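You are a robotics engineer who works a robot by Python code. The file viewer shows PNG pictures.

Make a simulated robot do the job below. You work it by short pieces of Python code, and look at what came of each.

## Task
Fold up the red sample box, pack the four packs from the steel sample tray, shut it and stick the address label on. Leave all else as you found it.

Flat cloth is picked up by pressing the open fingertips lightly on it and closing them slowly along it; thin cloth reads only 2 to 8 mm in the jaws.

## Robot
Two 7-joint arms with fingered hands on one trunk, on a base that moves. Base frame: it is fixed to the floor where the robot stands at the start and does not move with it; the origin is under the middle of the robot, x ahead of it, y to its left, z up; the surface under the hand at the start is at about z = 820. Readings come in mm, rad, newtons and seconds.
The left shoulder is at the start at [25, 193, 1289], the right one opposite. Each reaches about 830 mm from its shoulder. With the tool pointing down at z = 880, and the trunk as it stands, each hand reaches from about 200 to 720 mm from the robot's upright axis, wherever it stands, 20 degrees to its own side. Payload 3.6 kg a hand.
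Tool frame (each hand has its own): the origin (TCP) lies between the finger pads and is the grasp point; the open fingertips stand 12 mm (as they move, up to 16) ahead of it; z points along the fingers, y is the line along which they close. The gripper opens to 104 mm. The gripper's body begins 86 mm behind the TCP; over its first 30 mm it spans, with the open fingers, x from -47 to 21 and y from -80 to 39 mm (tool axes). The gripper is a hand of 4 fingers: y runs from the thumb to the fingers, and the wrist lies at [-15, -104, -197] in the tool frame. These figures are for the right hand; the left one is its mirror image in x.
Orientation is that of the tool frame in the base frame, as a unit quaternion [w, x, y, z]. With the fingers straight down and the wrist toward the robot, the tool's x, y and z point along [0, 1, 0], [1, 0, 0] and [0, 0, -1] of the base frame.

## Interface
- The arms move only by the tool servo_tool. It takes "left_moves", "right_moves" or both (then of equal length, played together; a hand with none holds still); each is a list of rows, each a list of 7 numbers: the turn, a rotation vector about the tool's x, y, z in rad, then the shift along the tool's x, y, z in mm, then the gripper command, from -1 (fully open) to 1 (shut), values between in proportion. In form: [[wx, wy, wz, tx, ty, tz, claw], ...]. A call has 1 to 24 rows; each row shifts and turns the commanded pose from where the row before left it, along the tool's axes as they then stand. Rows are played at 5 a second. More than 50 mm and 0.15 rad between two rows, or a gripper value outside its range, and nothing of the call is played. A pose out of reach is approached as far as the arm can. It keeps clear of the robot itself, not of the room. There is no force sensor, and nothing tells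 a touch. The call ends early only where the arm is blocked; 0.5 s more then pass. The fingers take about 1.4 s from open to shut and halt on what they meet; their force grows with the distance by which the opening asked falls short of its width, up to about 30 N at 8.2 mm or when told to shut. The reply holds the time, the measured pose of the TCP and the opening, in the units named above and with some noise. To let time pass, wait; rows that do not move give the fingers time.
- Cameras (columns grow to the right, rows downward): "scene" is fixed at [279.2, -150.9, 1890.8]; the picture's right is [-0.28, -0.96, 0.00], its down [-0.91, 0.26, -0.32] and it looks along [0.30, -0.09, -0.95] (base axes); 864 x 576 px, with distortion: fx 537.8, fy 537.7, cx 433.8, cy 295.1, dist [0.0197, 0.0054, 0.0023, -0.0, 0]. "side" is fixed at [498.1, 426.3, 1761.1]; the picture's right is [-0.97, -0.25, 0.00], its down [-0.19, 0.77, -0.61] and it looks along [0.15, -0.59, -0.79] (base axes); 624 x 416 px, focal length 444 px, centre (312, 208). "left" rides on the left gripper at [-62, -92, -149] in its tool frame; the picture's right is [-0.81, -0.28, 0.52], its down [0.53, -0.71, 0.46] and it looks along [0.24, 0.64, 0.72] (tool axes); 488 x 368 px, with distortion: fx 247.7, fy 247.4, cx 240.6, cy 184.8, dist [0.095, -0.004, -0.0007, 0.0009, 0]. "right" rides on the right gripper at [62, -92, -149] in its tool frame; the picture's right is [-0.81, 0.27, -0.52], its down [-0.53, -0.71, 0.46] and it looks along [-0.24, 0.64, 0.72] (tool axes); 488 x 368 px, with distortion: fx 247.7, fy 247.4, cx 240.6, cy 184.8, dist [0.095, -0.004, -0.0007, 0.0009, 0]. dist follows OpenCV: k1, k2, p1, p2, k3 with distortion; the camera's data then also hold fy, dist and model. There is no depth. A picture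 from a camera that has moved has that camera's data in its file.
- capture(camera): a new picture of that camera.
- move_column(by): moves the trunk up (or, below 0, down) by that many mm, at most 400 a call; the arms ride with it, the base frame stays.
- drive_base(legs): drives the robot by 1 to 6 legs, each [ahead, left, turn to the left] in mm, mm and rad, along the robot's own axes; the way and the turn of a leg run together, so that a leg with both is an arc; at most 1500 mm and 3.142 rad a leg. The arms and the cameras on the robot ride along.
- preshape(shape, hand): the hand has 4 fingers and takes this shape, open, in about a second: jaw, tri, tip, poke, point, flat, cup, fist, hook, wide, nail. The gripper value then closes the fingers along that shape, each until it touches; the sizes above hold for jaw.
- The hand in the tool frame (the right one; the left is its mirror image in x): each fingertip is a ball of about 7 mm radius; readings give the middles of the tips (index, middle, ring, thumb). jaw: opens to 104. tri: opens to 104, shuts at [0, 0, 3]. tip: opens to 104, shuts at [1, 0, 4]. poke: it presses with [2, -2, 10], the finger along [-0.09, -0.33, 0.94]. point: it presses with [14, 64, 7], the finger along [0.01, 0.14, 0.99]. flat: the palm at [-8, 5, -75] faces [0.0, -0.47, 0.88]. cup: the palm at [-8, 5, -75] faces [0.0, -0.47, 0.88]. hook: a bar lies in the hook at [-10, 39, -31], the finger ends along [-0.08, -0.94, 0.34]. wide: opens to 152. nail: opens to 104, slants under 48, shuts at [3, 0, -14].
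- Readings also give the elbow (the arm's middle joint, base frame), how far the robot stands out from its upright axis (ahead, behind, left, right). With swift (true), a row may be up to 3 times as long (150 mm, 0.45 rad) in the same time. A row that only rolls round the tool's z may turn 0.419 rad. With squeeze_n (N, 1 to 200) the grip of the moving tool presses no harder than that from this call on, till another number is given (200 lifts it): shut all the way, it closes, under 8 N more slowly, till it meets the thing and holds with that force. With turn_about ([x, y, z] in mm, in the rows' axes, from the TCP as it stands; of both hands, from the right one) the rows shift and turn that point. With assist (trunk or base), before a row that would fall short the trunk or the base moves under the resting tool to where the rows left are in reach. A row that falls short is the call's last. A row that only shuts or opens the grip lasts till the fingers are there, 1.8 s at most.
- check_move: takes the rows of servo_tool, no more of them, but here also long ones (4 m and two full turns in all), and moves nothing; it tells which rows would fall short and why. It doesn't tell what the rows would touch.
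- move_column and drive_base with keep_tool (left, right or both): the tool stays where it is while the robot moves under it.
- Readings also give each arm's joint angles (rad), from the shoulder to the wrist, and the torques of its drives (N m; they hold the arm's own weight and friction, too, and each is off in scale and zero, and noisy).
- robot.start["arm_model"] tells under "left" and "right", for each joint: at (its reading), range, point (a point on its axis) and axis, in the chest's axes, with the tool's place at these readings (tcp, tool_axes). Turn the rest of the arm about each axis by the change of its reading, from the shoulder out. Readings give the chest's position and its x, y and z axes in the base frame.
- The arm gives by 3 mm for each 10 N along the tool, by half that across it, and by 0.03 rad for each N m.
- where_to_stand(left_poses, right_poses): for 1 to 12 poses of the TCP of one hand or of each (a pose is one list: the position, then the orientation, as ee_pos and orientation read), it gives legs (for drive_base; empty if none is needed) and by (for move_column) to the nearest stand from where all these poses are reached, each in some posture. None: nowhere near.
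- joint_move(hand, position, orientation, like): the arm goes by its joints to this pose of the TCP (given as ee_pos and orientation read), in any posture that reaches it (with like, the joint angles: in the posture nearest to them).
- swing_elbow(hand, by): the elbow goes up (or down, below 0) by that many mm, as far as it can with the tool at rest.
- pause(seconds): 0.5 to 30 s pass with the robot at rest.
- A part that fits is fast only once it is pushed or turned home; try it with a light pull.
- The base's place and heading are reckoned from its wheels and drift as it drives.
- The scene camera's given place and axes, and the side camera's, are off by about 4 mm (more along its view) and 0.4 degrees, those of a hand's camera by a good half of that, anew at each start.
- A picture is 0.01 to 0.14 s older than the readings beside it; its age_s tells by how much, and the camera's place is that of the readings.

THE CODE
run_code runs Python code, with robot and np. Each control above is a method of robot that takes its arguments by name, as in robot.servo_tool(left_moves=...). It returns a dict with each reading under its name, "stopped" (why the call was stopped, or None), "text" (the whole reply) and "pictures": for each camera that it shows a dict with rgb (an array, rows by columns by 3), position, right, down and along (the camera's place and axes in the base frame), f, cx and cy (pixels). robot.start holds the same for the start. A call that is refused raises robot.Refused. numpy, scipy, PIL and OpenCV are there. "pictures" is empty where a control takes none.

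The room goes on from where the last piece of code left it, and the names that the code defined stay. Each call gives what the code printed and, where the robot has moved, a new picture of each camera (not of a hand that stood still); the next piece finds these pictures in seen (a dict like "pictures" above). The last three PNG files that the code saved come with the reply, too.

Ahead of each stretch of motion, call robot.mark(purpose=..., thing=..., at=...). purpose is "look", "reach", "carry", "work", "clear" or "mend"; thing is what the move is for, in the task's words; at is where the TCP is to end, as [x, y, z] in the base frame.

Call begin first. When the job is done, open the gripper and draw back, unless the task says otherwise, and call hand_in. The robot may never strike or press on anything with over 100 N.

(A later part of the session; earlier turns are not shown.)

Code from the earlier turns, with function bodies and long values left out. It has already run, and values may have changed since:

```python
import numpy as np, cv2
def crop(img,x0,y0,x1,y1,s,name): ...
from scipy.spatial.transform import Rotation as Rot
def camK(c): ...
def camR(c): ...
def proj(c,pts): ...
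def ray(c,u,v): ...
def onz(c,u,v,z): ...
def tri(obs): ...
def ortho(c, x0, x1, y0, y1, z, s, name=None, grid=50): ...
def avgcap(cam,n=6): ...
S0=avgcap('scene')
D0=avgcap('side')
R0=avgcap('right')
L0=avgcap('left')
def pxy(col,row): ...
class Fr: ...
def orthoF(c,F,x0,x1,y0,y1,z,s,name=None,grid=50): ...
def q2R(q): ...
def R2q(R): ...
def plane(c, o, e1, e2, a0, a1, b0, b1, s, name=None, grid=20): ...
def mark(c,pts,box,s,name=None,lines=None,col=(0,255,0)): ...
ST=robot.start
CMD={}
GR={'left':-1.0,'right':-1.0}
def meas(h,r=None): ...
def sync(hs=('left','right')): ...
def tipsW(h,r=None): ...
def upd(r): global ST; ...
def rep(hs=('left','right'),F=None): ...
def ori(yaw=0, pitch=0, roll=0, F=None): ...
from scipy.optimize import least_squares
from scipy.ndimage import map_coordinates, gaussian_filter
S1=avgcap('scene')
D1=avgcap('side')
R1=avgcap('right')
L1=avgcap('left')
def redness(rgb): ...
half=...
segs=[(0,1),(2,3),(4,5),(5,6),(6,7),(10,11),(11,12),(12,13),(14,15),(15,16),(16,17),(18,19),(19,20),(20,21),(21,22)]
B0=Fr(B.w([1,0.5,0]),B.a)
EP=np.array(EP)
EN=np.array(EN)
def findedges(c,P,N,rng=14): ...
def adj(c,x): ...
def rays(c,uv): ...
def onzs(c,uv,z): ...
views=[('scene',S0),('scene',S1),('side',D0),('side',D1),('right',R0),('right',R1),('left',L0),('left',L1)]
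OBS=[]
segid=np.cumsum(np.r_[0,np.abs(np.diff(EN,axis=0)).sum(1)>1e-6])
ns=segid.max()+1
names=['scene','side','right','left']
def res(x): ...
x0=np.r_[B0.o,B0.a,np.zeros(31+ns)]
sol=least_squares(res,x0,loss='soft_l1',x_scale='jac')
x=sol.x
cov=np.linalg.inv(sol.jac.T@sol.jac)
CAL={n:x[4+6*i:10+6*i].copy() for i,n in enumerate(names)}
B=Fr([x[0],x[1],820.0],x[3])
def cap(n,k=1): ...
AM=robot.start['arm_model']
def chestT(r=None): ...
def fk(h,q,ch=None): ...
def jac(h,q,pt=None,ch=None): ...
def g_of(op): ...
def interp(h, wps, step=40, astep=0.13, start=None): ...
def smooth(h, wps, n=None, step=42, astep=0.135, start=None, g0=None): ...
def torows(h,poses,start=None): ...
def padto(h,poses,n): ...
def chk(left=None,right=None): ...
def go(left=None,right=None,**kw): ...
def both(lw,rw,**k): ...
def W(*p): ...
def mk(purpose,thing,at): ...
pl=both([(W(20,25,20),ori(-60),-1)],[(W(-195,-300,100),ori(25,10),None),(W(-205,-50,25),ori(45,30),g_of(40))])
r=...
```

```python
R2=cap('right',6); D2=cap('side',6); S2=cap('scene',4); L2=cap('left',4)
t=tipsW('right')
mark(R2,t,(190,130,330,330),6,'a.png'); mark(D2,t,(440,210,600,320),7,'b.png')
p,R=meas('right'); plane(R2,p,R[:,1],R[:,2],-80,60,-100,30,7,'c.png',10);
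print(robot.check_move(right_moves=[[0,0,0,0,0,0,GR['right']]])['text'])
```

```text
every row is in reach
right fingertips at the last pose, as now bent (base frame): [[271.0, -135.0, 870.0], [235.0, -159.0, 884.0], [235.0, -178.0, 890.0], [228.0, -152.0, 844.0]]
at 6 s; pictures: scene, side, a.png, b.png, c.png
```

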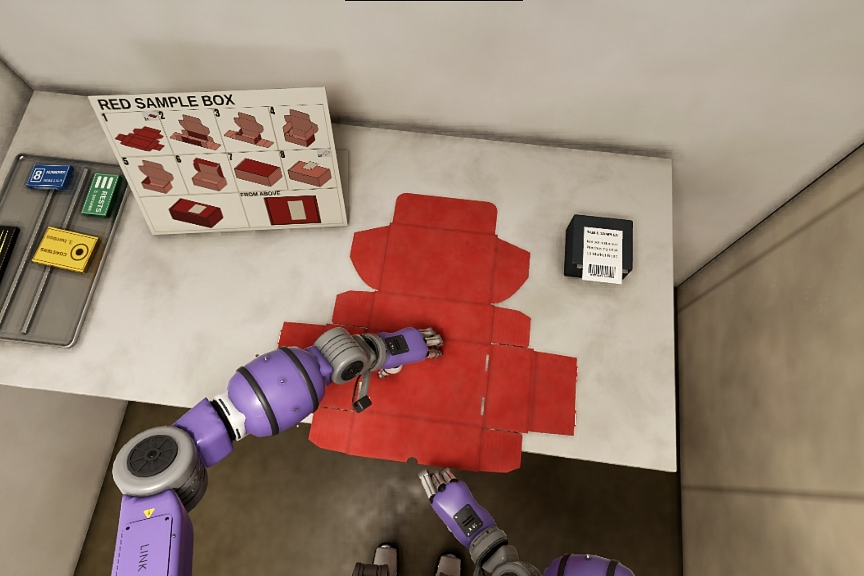

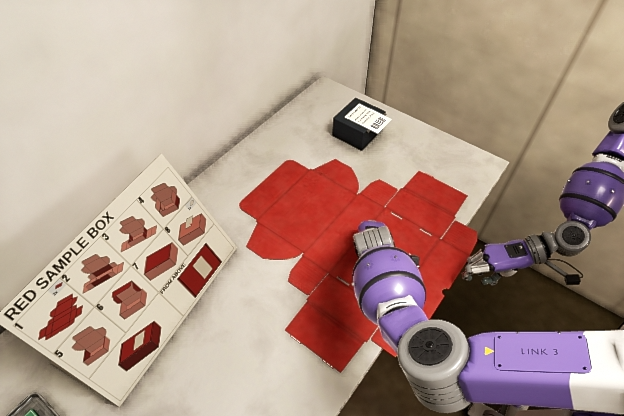

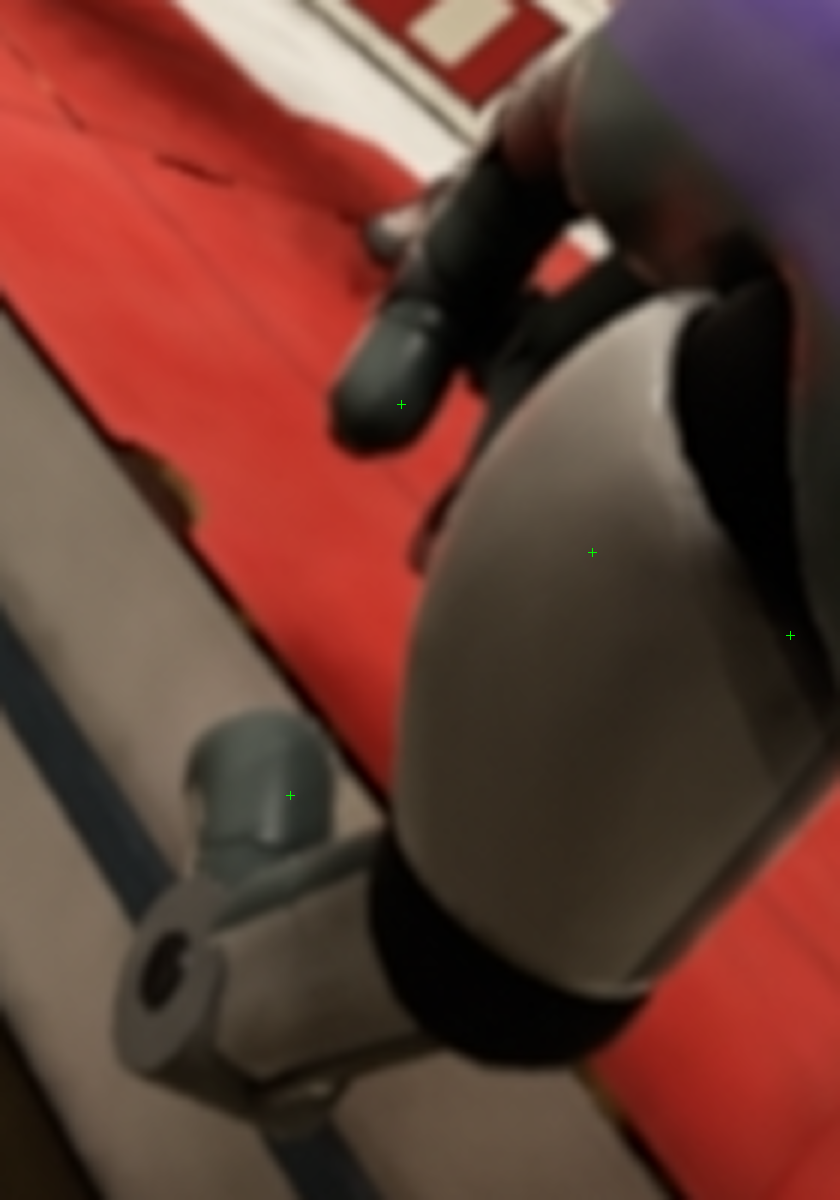

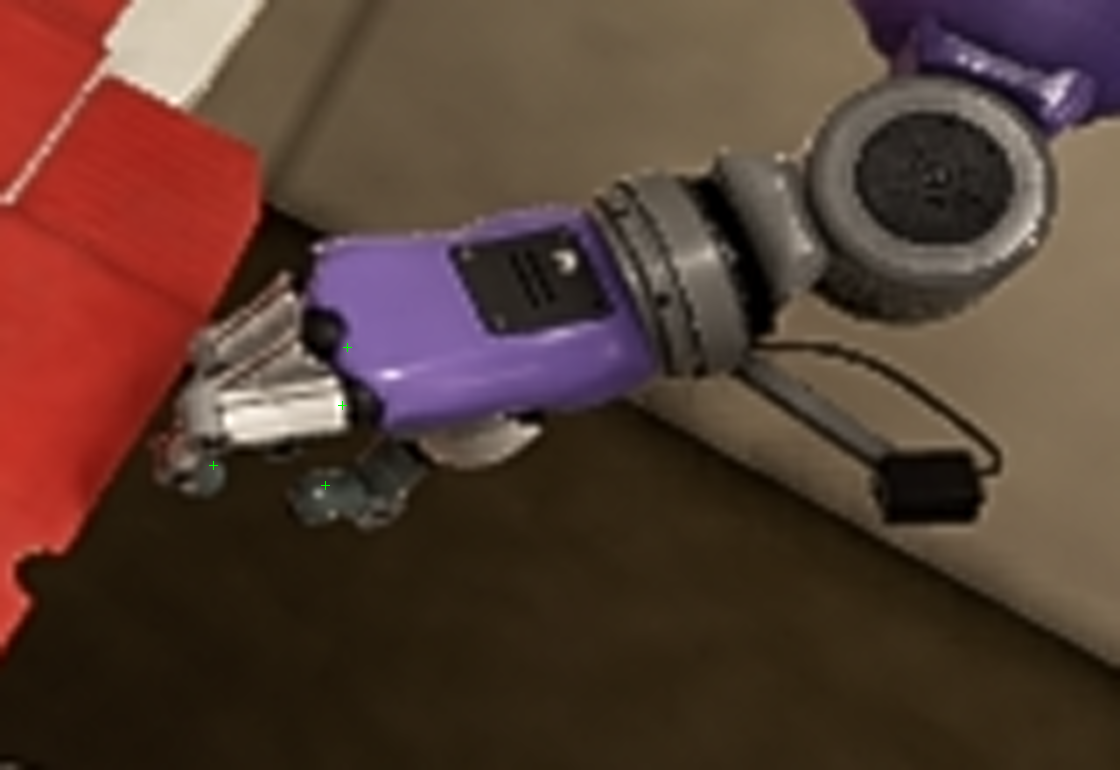

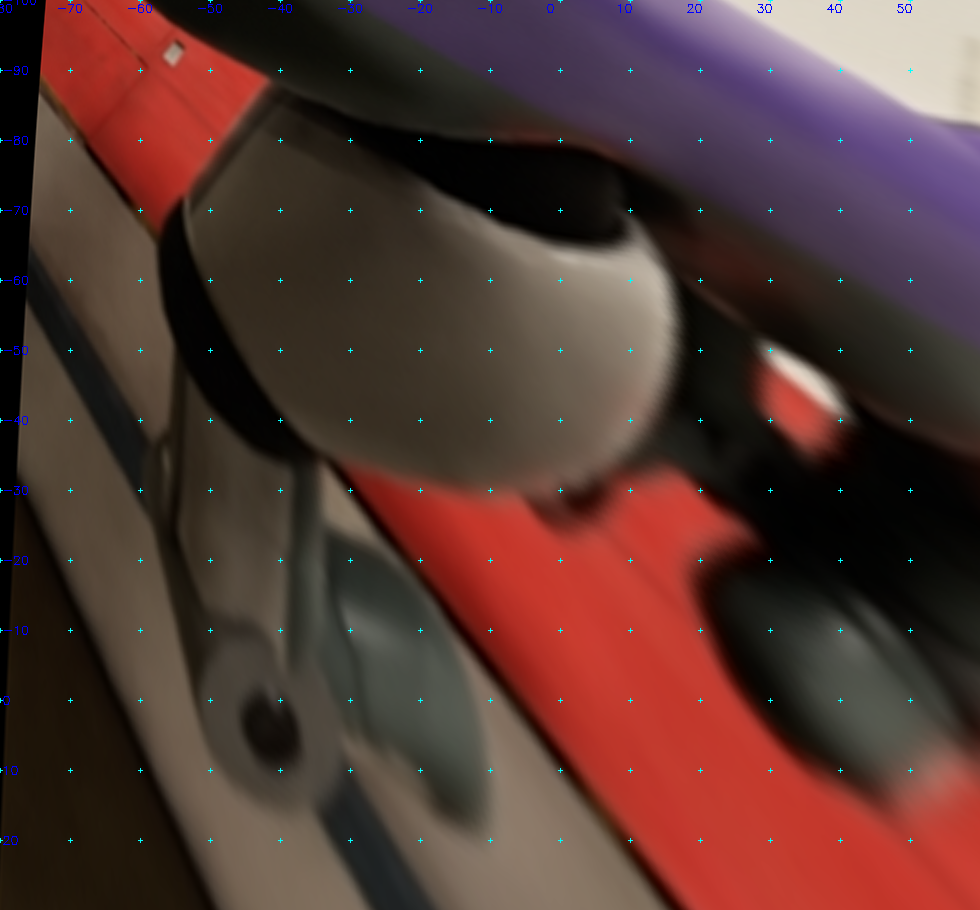

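```python
def tcp_for(pt_tool,p_world,R): return np.asarray(p_world)-R@np.asarray(pt_tool,float)
def force(h,r0,r1=None):
    r1=r1 or ST
    J=jac(h,r1[h+'_joint angles'],ch=chestT(r1)); dt=np.array(r1[h+'_joint torques'])-np.array(r0[h+'_joint torques'])
    w=np.array([1,1,1,1,5,5,5.])
    f=np.linalg.lstsq((J[:3].T*w[:,None]),-dt*w,rcond=None)[0]
    return (f@B.R).round(1)
TH=np.array([0.9,-27.1,-15.0])
r0=ST
Ro=ori(45,30)
mk('reach','red sample box floor and front wall',W(20,25,8))
go(left=interp('left',[(W(20,25,13),ori(-60),-1,4),(W(20,25,8),ori(-60),-1,2)]),
   right=smooth('right',[(tcp_for(TH,W(-190,-45,-12),Ro),Ro,None),(tcp_for(TH,W(-160,-30,-17),Ro),Ro,None)],n=5))
rep(); print(force('left',r0))
```

```text
left tcp [20.  25.2 13.6] err [0.  0.2 5.6] rot [-0.8 -0.8 -0.1] open 102.9 jaw
   tips [[43.9, -27.9, 11.9], [58.4, -19.8, 11.7], [74.2, -13.1, 14.4], [-10.6, 77.4, 10.3]] tool [[-5.8, 57.9, 2.7], [10.8, 58.1, 3.0], [27.8, 60.2, 0.4], [-0.5, -60.6, 2.2]]
   q [1.253, 0.513, -1.536, 1.239, 1.466, -0.574, -0.445] tau [9.94, 0.28, 2.16, 2.11, -0.17, -0.72, -0.06] elb [-225.  297.  325.]
right tcp [-137.4   -9.   -14.7] err [ 0.1 -0.2  1.7] rot [ 0.1 -0.2  0. ] open 41.0 nail
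   tips [[-127.8, 3.1, 12.1], [-150.5, -33.6, 24.0], [-143.5, -50.1, 29.2], [-161.3, -30.2, -15.4]] tool [[1.7, 26.7, -15.5], [-8.2, -3.6, -46.9], [-24.8, -6.8, -54.7], [1.9, -27.9, -15.4]]
   q [1.004, 0.653, -1.911, 1.756, -0.981, -0.649, 1.974] tau [9.95, 2.07, 3.66, 2.93, -0.1, -0.15, 0.06] elb [-294. -384.  273.]
t 7.4 base [0.3, -2.6, -0.408] chest [4.4, -1.8, 1293.2] [0.8921, -0.3922, -0.2243]
[ 1.3  0.8 11.4]
at 7 s; pictures: scene, right, left, side
```

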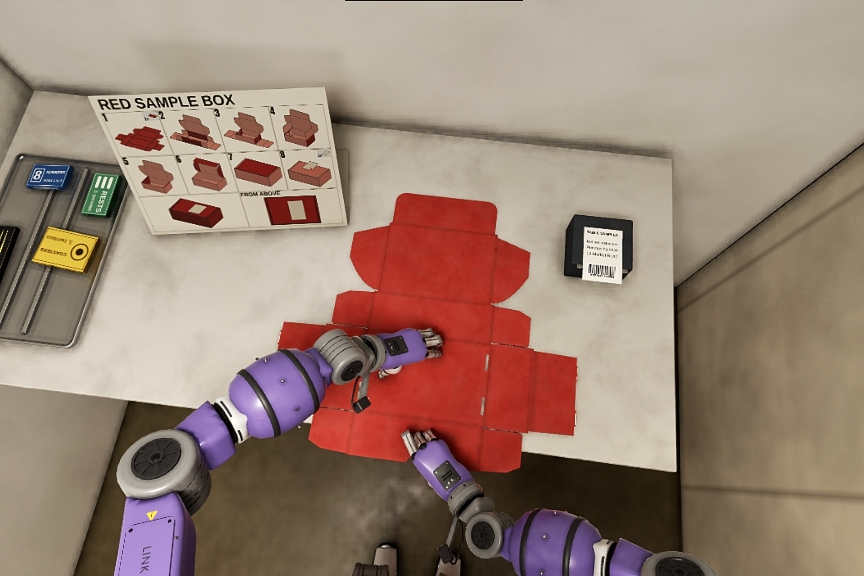

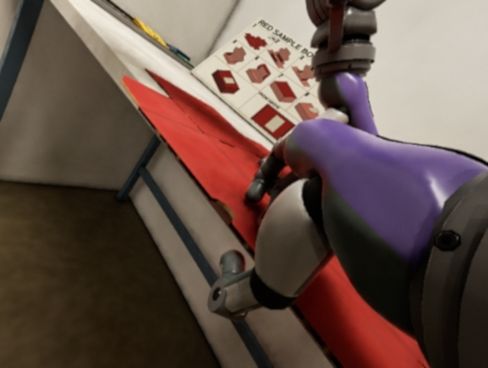

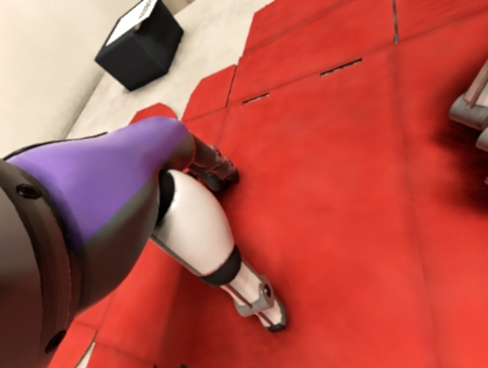

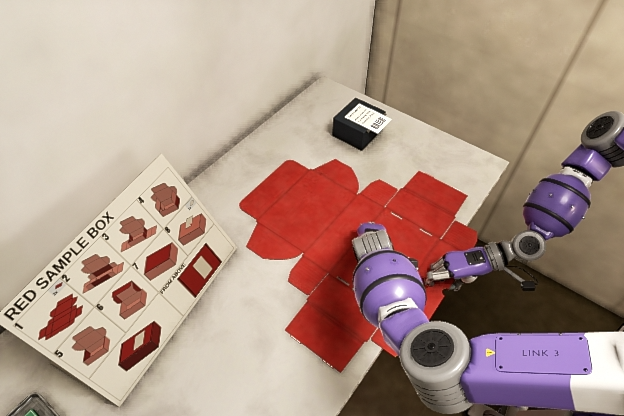

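```python
def fw(th,r=72,off=9,v=-30):
    t=np.radians(th); return W(-82-r*np.cos(t)-off*np.sin(t),v,1.5+r*np.sin(t)-off*np.cos(t))
wps=[(tcp_for(TH,fw(th,r=74,v=-30-max(0,th-30)*0.3),Ro),Ro,None) for th in [0,12,26,42,58,74,88,100,108,112]]
ps=interp('right',wps)
r=chk(right=ps)
if 'short' not in r['text']:
    mk('work','front wall of the red sample box',wps[-1][0]); r0=ST
    go(right=ps); rep()
```

```text
every row is in reach
right fingertips at the last pose, as now bent (base frame): [[429.0, -185.0, 921.0], [393.0, -211.0, 933.0], [393.0, -228.0, 938.0], [385.0, -202.0, 893.0]]
left tcp [22.1 25.1 12.4] err [2.1 0.1 4.4] rot [-0.6 -0.9  0.2] open 96.4 jaw
   tips [[46.3, -27.9, 10.6], [62.8, -23.1, 10.4], [76.4, -12.9, 13.2], [-7.2, 77.7, 9.8]] tool [[-5.8, 57.9, 2.7], [10.9, 62.1, 3.1], [27.8, 60.2, 0.4], [1.0, -60.2, 1.6]]
   q [1.255, 0.51, -1.538, 1.239, 1.454, -0.571, -0.429] tau [10.79, 2.6, 2.63, 2.59, 0.16, -1.21, 0.01] elb [-224.  295.  321.]
right tcp [-40.3 -34.7  73.8] err [-0.2 -1.3 -0.2] rot [ 0.1  0.1 -0.1] open 41.4 nail
   tips [[-30.0, -22.4, 99.3], [-53.3, -59.3, 112.6], [-46.3, -75.8, 117.7], [-64.1, -55.6, 74.4]] tool [[1.5, 26.6, -14.1], [-8.2, -3.6, -46.9], [-24.8, -6.8, -54.7], [2.0, -27.1, -16.4]]
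   q [1.304, 0.744, -1.881, 1.817, -0.668, -0.452, 1.881] tau [14.92, 2.86, 6.4, 1.81, -0.25, -0.83, -0.13] elb [-261. -409.  341.]
t 9.9 base [0.3, -2.6, -0.408] chest [4.8, -2.3, 1293.6] [0.8917, -0.392, -0.2262]
at 10 s; pictures: scene, right, left, side
```

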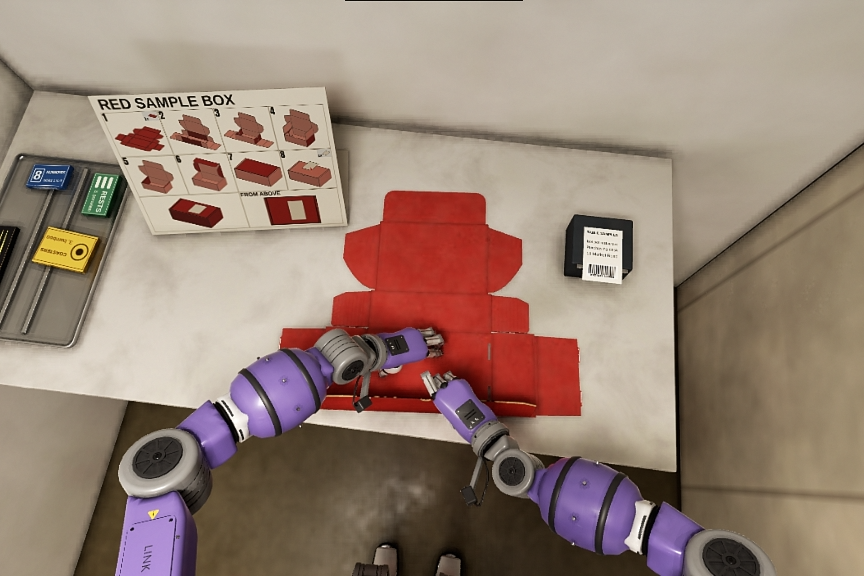

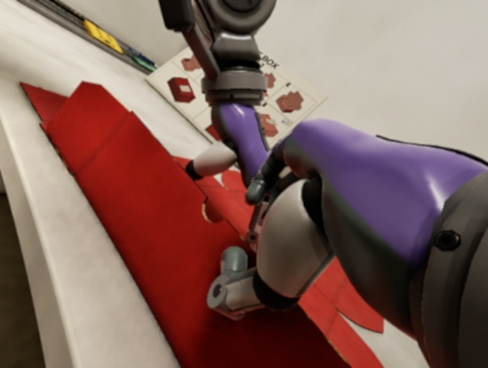

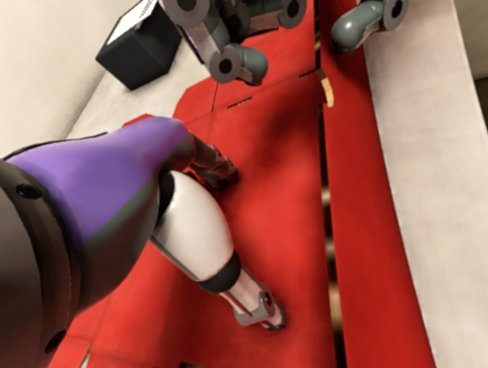

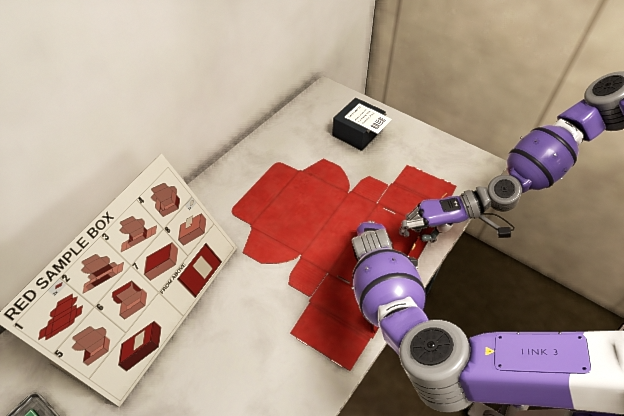

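```python
def mir(P): return [(u,-v) for u,v in P]
earF=[(-85.5,126),(-85.5,200),(-88,204),(-148,204),(-160,178),(-164,126)]
earB=[(-u,v) for u,v in earF]
dust=[(168,118),(171,133),(180,150),(200,168),(237,192),(294,192),(319,120),(319,118)]
side=[(-83,127.5),(83,127.5),(83,213.5),(-83,213.5)]
strip=[(-79,213.5),(79,213.5),(79,220.5),(-79,220.5)]
inner=[(-79,220.5),(79,220.5),(76,301.5),(59,301.5),(59,305),(29,305),(29,301.5),(-29,301.5),(-29,305),(-59,305),(-59,301.5),(-76,301.5)]
# name: parent, hinge point, direction outward (flat), polygon
PAN={'base':(None,None,None,[(-82,-127.5),(82,-127.5),(82,127.5),(-82,127.5)]),
 'fw':('base',(-82,0),(-1,0),[(-82,-126),(-82,126),(-165.5,126),(-165.5,10),(-158,7),(-155.5,0),(-158,-7),(-165.5,-10),(-165.5,-126)]),
 'bw':('base',(82,0),(1,0),[(82,-126),(82,126),(165.5,126),(165.5,-126)]),
 'lid':('bw',(165.5,0),(1,0),[(165.5,-118),(165.5,118),(327,118),(327,-118)]),
 'tuck':('lid',(327,0),(1,0),[(327,-113),(327,113),(388,113),(399,108),(404,96),(404,-96),(399,-108),(388,-113)])}
for s,n,f in ((1,'L',lambda p:p),(-1,'R',mir)):
    PAN['ef'+n]=('fw',(0,126*s),(0,s),f(earF)); PAN['eb'+n]=('bw',(0,126*s),(0,s),f(earB))
    PAN['d'+n]=('lid',(0,118*s),(0,s),f(dust)); PAN['s'+n]=('base',(0,127.5*s),(0,s),f(side))
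    PAN['t'+n]=('s'+n,(0,213.5*s),(0,s),f(strip)); PAN['i'+n]=('t'+n,(0,220.5*s),(0,s),f(inner))
BX={k:0.0 for k in PAN if k!='base'}; BX.update(u=0.,v=0.,yaw=0.,z=1.5,tilt=0.,roll=0.)
def boxT(bx=None):
    bx=bx or BX; T={}
    R0_=B.R@Rot.from_euler('ZYX',[bx['yaw'],bx['tilt'],bx['roll']],degrees=True).as_matrix()
    T['base']=(R0_,B.w([bx['u'],bx['v'],bx['z']]))
    for k,(par,hp,d,poly) in PAN.items():
        if par is None: continue
        Rp,tp=T[par]; ax=np.cross([*d,0],[0,0,1]); Rk=Rot.from_rotvec(ax*np.radians(bx[k])).as_matrix(); h=np.array([*hp,0.])
        T[k]=(Rp@Rk,Rp@(h-Rk@h)+tp)
    return T
def bp(k,u,v,w=0,bx=None,T=None):
    R,t=(T or boxT(bx))[k]; return R@np.array([u,v,w],float)+t
def wires(bx=None,keys=None):
    T=boxT(bx); out=[]
    for k,(par,hp,d,poly) in PAN.items():
        if keys and k not in keys: continue
        P=np.array([[*p,0] for p in poly+[poly[0]]],float); P=np.vstack([np.linspace(a,b,5)[:-1] for a,b in zip(P[:-1],P[1:])]+[P[-1:]])
        out.append(P@T[k][0].T+T[k][1])
    return out
def boxF(bx=None):
    bx=bx or BX; return Fr(B.w([bx['u'],bx['v'],0]),B.a+np.radians(bx['yaw']))
def sil_pts(keys,bx):
    T=boxT(bx); out=[]
    for k in keys:
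        poly=np.array(PAN[k][3],float); cen=poly.mean(0)
        for a,b in zip(poly,np.roll(poly,-1,0)):
            L=np.linalg.norm(b-a)
            if L<14: continue
            t=(b-a)/L; n=np.array([t[1],-t[0]]); n*=np.sign(n@((a+b)/2-cen))
            for s in np.arange(5,L-4,5): out.append((k,np.r_[a+t*s,0],np.r_[t,0],np.r_[n,0]))
    return out
def fitsil(cams,free,keys=None,bx=None,rngs=(9,5,3.5),verbose=True):
    # fit red/non-red silhouette edges (pixel search along image normal)
    bx=dict(bx or BX); keys=keys or list(PAN); SP=sil_pts(keys,bx)
    def ev(bx,idx=None):
        T=boxT(bx); I=range(len(SP)) if idx is None else idx
        return [np.array([T[SP[i][0]][0]@SP[i][j]+(T[SP[i][0]][1] if j==1 else 0) for i in I]) for j in (1,2,3)]
    for rng in rngs:
        P,Tn,N=ev(bx); obs=[]
        for c in cams:
            g=c['rgb'].astype(float); rd=redness(c['rgb']); H,W_=rd.shape
            a=proj(c,P); t=proj(c,P+Tn)-a; nn=proj(c,P+N)-a; n=np.c_[t[:,1],-t[:,0]]; n/=np.linalg.norm(n,axis=1)[:,None]; n*=np.sign((n*nn).sum(1))[:,None]
            ss=np.arange(-rng,rng+.01,0.25); idx=[];tg=[]
            for i in range(len(P)):
                uv=a[i]+ss[:,None]*n[i]
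                if camR(c)[2]@(P[i]-c['position'])<40 or uv.min()<2 or uv[:,0].max()>W_-3 or uv[:,1].max()>H-3: continue
                co=uv[:,::-1].T; r=map_coordinates(rd,co,order=1)
                if r[:3].min()<0.33 or r[-3:].max()>0.14: continue
                gg=map_coordinates(g[...,1],co,order=1); bb=map_coordinates(g[...,2],co,order=1)
                if gg[-3:].mean()<120 or bb[-2]>gg[-2]+6: continue
                th=(gg[:3].mean()+gg[-3:].mean())/2; k=np.where((gg[:-1]<th)&(gg[1:]>=th))[0]
                if len(k)!=1: continue
                k=k[0]; f=(th-gg[k])/(gg[k+1]-gg[k]); idx.append(i); tg.append(uv[k]*(1-f)+uv[k+1]*f)
            if idx: obs.append((c,idx,np.array(tg),n[idx]))
        x0=np.array([bx[k] for k in free])
        def rs(x):
            b=dict(bx); b.update(zip(free,x)); Pp=ev(b)[0]
            return np.concatenate([((proj(c,Pp[idx])-tg)*n).sum(1) for c,idx,tg,n in obs]+[(x-x0)*0.02])
        so=least_squares(rs,x0,loss='cauchy',f_scale=1.0); bx.update(zip(free,map(float,so.x)))
    if verbose:
        sd=np.sqrt(np.diag(np.linalg.inv(so.jac.T@so.jac)))
        print({k:(round(bx[k],1),round(float(s),1)) for k,s in zip(free,sd)},'n',[len(o[1]) for o in obs],'rms',np.sqrt(np.mean(so.fun**2)).round(2))
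    return bx
def fitpts(obs,free,bx=None):
    # obs: (cam, panel, (u,v), (px,py))
    bx=dict(bx or BX); x0=np.array([bx[k] for k in free])
    def rs(x):
        b=dict(bx); b.update(zip(free,x)); T=boxT(b)
        return np.concatenate([proj(c,bp(k,*p,T=T))[0]-q for c,k,p,q in obs]+[(x-x0)*0.005])
    so=least_squares(rs,x0); bx.update(zip(free,map(float,so.x))); print({k:round(bx[k],1) for k in free},so.fun[:-len(free)].round(1)); return bx
def look(k=3):
    global Sx,Dx,Lx,Rx
    Sx,Dx,Lx,Rx=[cap(n,k) for n in ('scene','side','left','right')]
def show(c,name,box=None,s=None,keys=None,pts=None,bx=None,wire=True):
    H,W_=c['rgb'].shape[:2]
    if box is None: box={864:(250,170,610,490),624:(200,90,520,400),488:(0,0,488,368)}[W_]
    s=s or min(1200/(box[2]-box[0]),1100/(box[3]-box[1]))
    ls=[L for L in wires(bx,keys) if ((L-c['position'])@camR(c)[2]).min()>20] if wire else None
    return mark(c,pts,box,s,name,ls)
look()
BX.update(fw=100,yaw=4.5,u=12,v=3)
BX=fitsil([Sx,Dx],['u','v','yaw'],keys=['lid','tuck','dL','dR','ebL','ebR','iL','iR'],rngs=(12,6,3.5))
BX=fitsil([Rx,Lx],['fw'],keys=['fw','efL','efR'],rngs=(14,8,4))
show(Sx,'a.png'); show(Rx,'b.png'); show(Lx,'c.png');
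```

```text
{'u': (12.0, 0.2), 'v': (-6.3, 0.2), 'yaw': (5.0, 0.0)} n [264, 284] rms 0.46
{'fw': (97.1, 0.3)} n [31, 30] rms 0.84
at 11 s; pictures: a.png, b.png, c.png
```

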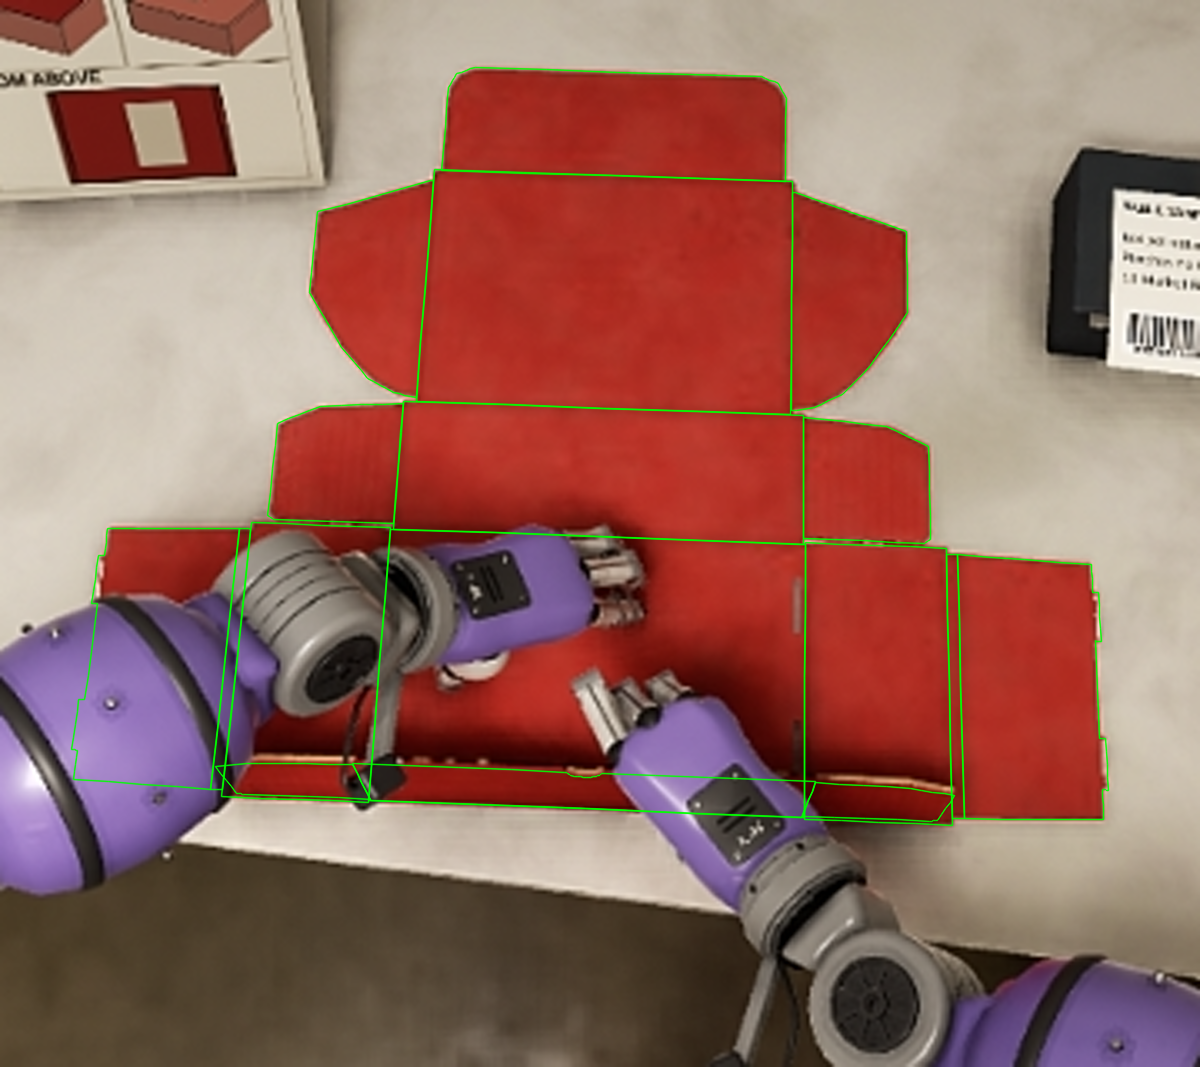

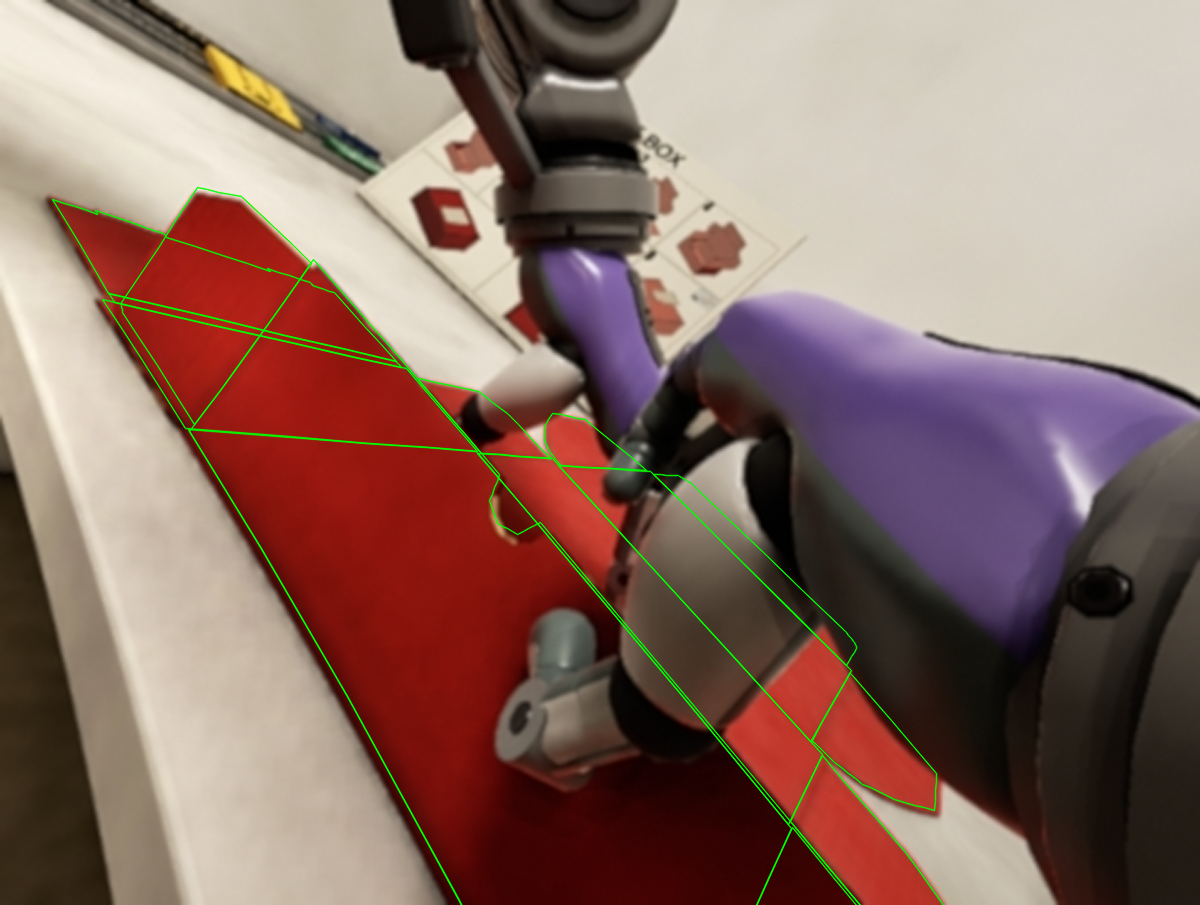

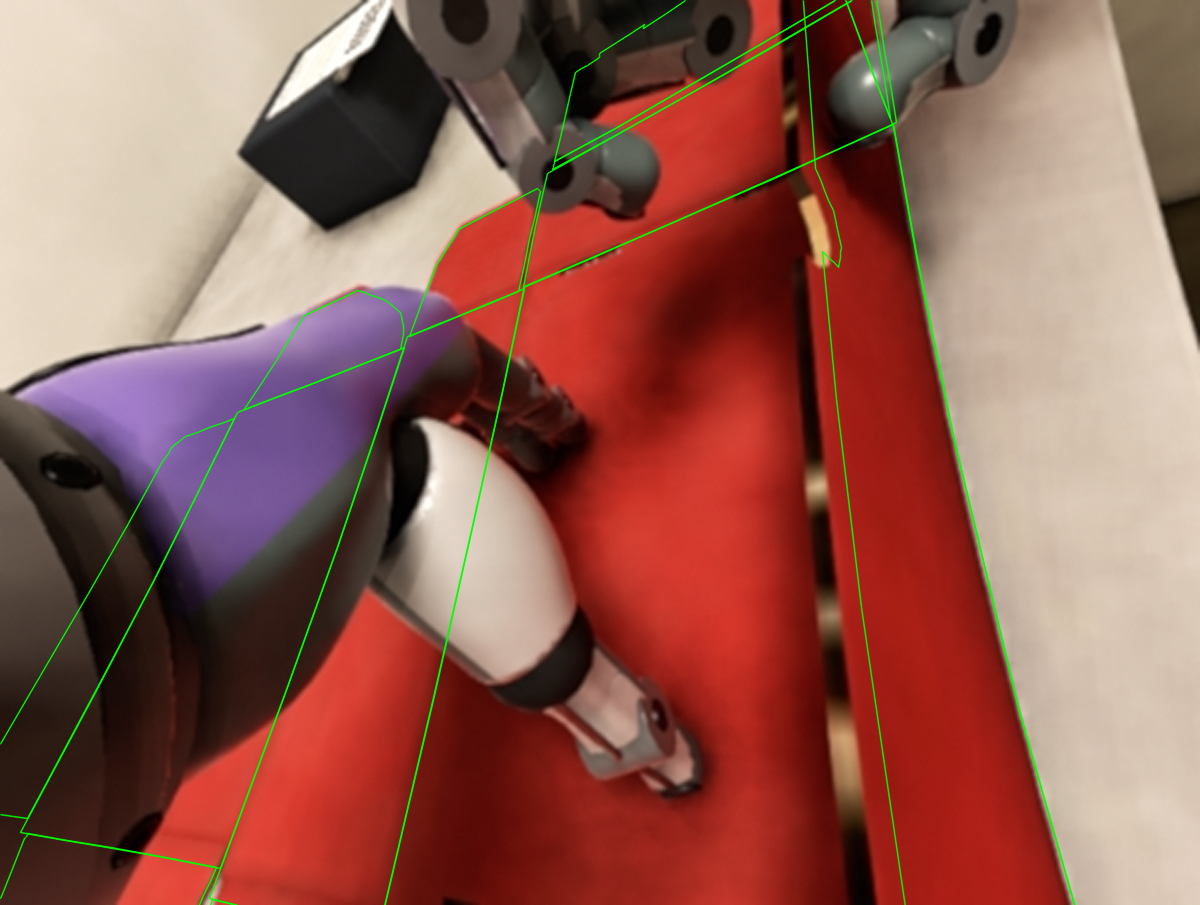

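```python
Fb=boxF(); print(Fb.l(tipsW('right')))
p0=CMD['right'][0].copy()
mk('work','front wall of the red sample box',p0+Fb.R@[-42,0,-8])
go(right=interp('right',[(p0+Fb.R@[-22,0,-1],Ro,None),(p0+Fb.R@[-42,0,-8],Ro,None)]))
rep(['right'],Fb); look()
BX['fw']=80
BX=fitsil([Rx,Lx,Dx],['fw'],keys=['fw','efL','efR'],rngs=(20,10,4))
show(Sx,'a.png'); show(Rx,'b.png'); show(Lx,'c.png');
```

```text
[[-43.213 -12.394  99.327]
 [-69.618 -47.17  112.572]
 [-64.08  -64.198 117.674]
 [-80.124 -42.514  74.435]]
right tcp [-97.6 -24.2  65.7] err [-1.4 -1.8 -0.3] rot [ 0.1 -0.2  0. ] open 40.8 nail
   tips [[-86.4, -12.8, 91.3], [-112.8, -47.7, 104.4], [-107.3, -64.7, 109.6], [-123.5, -42.3, 64.2]] tool [[1.5, 26.6, -14.1], [-8.2, -3.6, -46.9], [-24.8, -6.8, -54.7], [2.8, -27.9, -14.5]]
   q [1.246, 0.792, -1.909, 1.927, -0.721, -0.545, 1.857] tau [12.44, 2.24, 6.06, 3.58, -0.39, -0.32, 0.06] elb [-322. -385.  333.]
t 13.1 base [0.3, -2.6, -0.408] chest [4.5, -2.3, 1293.8] [0.8919, -0.392, -0.2255]
{'fw': (76.9, 0.3)} n [11, 6] rms 1.4
at 14 s; pictures: scene, right, side, a.png, b.png, c.png
```

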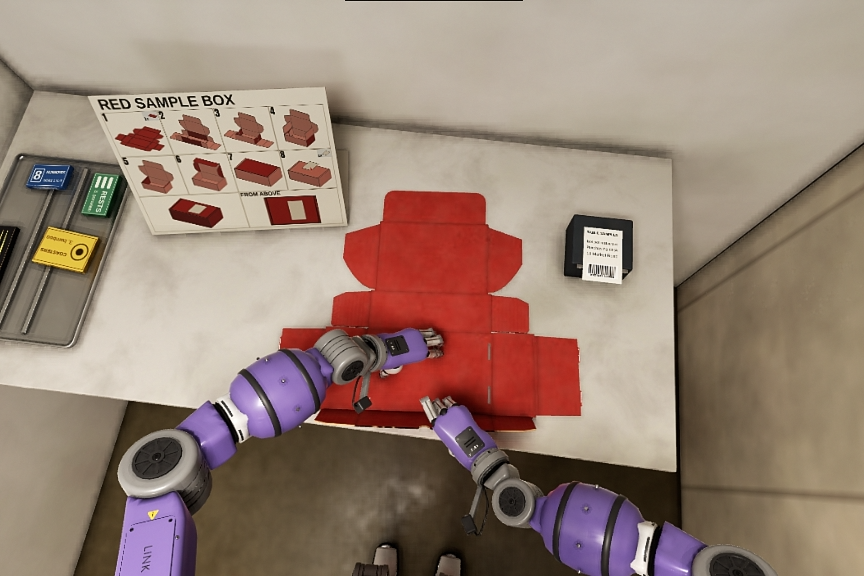

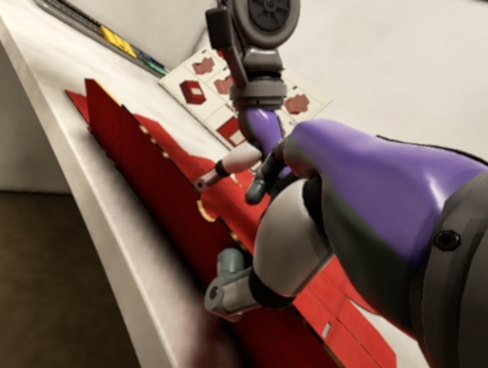

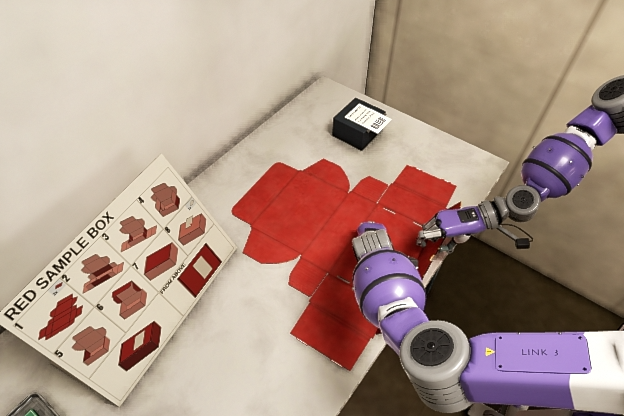

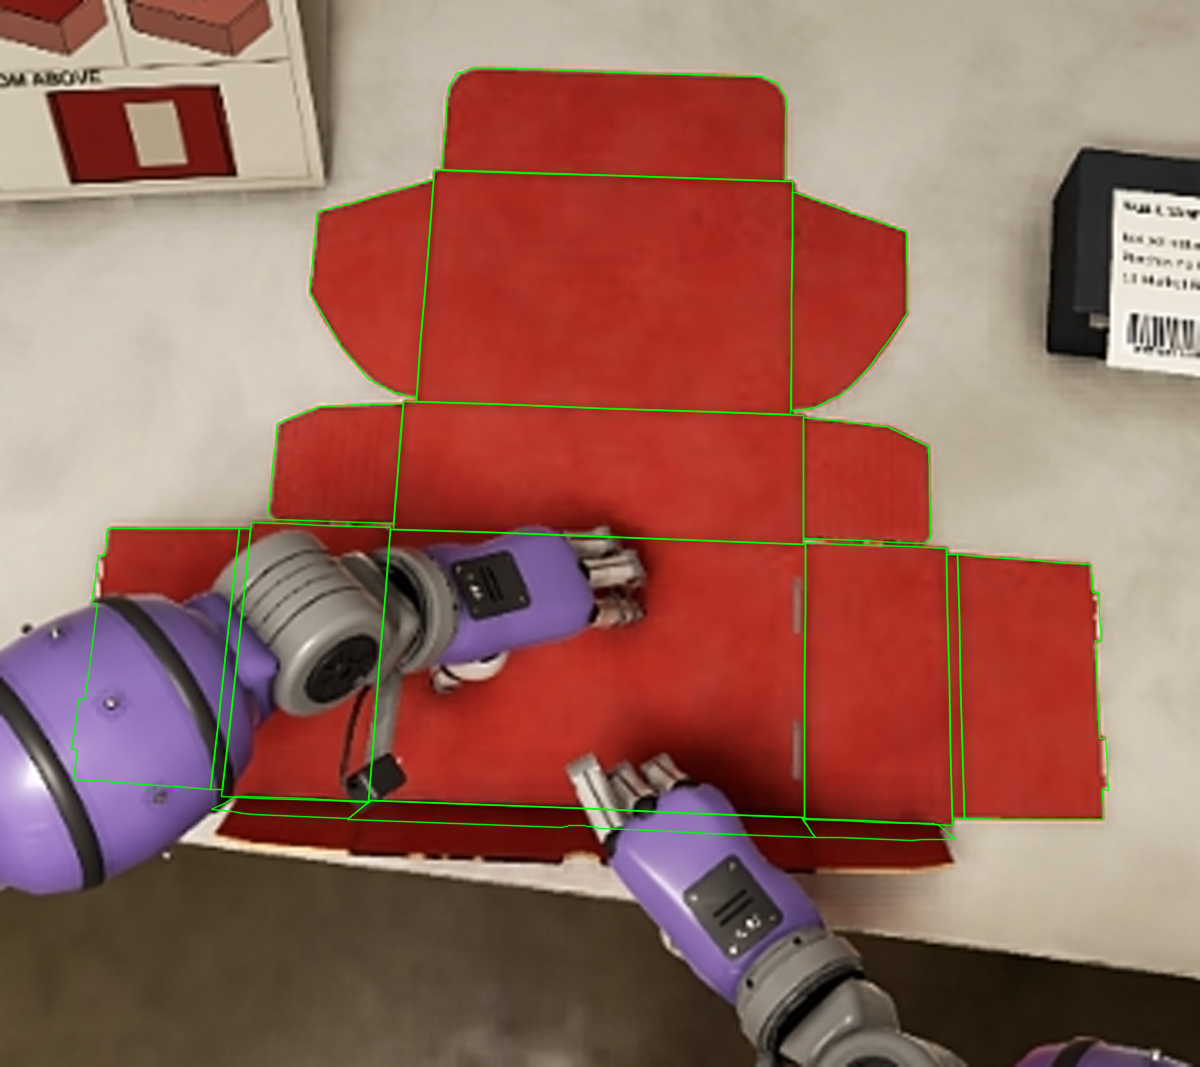

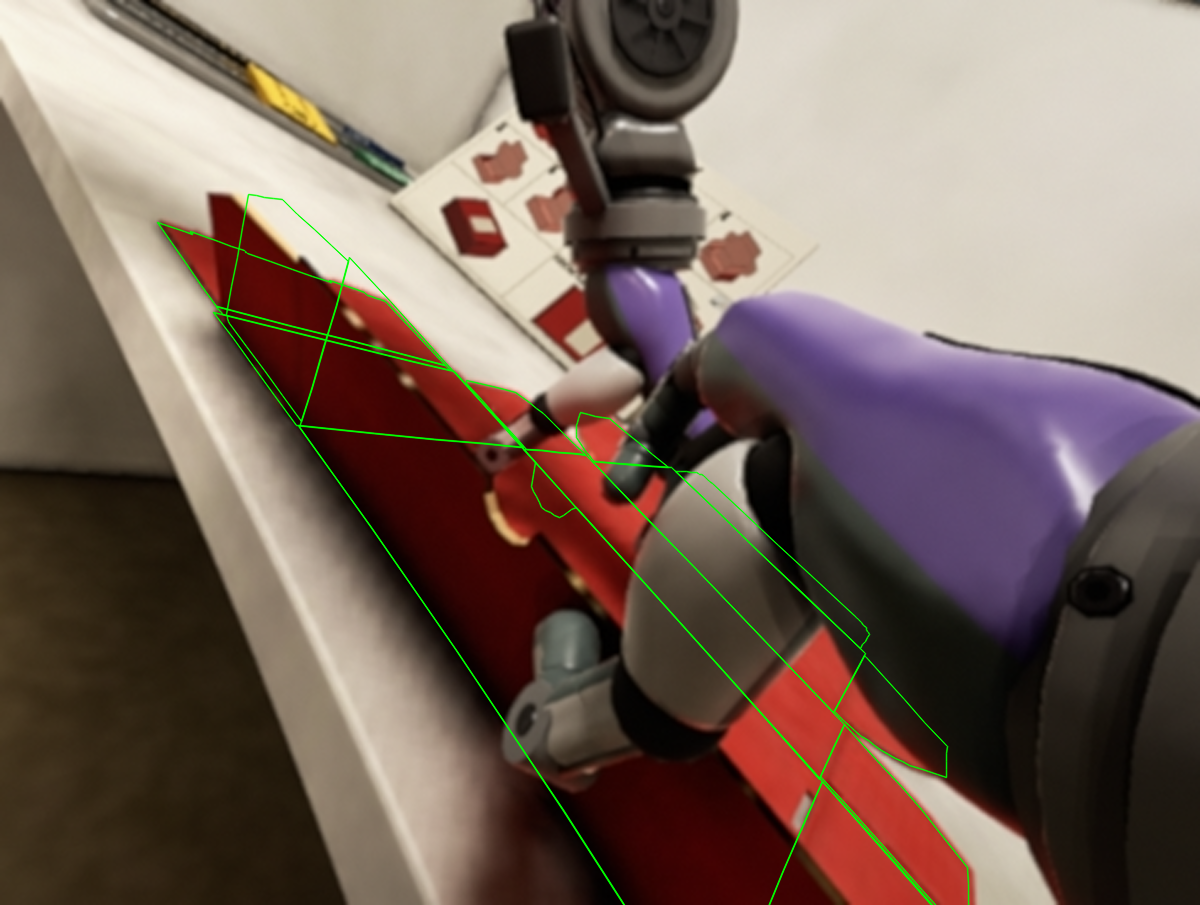

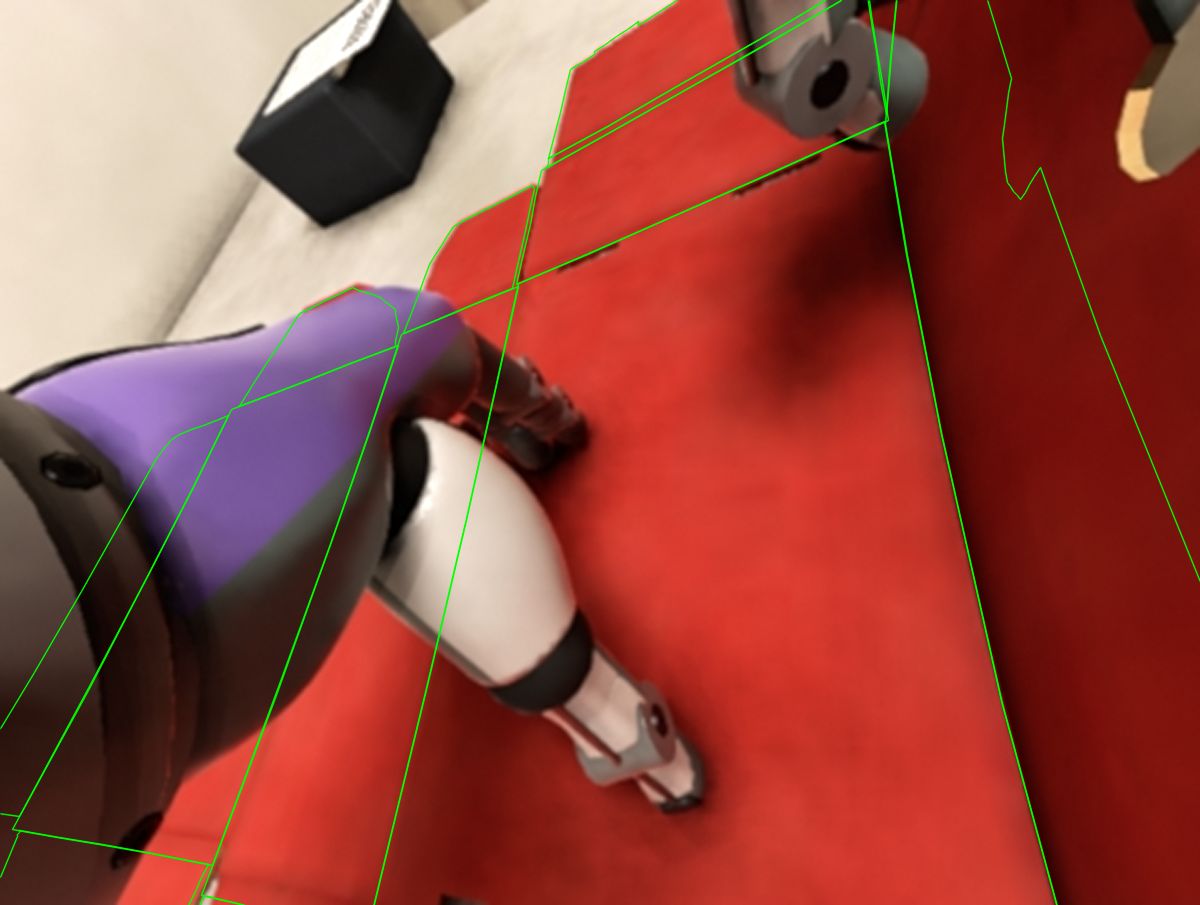

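```python
def fwF(th,r=72,off=10,v=-42,F=None):
    F=F or boxF(); t=np.radians(th); return F.w([-82-r*np.cos(t)-off*np.sin(t),v,1.5+r*np.sin(t)-off*np.cos(t)])
wps=[(tcp_for(TH,fwF(th,r=78),Ro),Ro,None) for th in [50,32]]
mk('work','front wall of the red sample box',wps[-1][0])
go(right=interp('right',wps)); rep(['right'],Fb); look()
BX['fw']=50
show(Sx,'a.png'); show(Rx,'b.png'); show(Lx,'c.png');
```

```text
right tcp [-129.1  -23.6   34.2] err [ 0.1 -0.8 -0.7] rot [ 0.2 -0.2  0.1] open 40.9 nail
   tips [[-117.9, -12.2, 59.8], [-144.3, -47.1, 72.9], [-138.7, -64.1, 78.0], [-154.2, -42.3, 32.5]] tool [[1.5, 26.6, -14.1], [-8.2, -3.6, -46.9], [-24.8, -6.8, -54.7], [1.9, -27.9, -14.3]]
   q [1.129, 0.796, -1.906, 1.911, -0.867, -0.586, 1.908] tau [9.61, 2.86, 5.55, 4.32, -0.35, -0.2, -0.01] elb [-339. -389.  311.]
t 14.8 base [0.3, -2.6, -0.408] chest [5.1, -2.5, 1293.1] [0.8913, -0.3917, -0.2283]
at 15 s; pictures: scene, right, side, a.png, b.png, c.png
```

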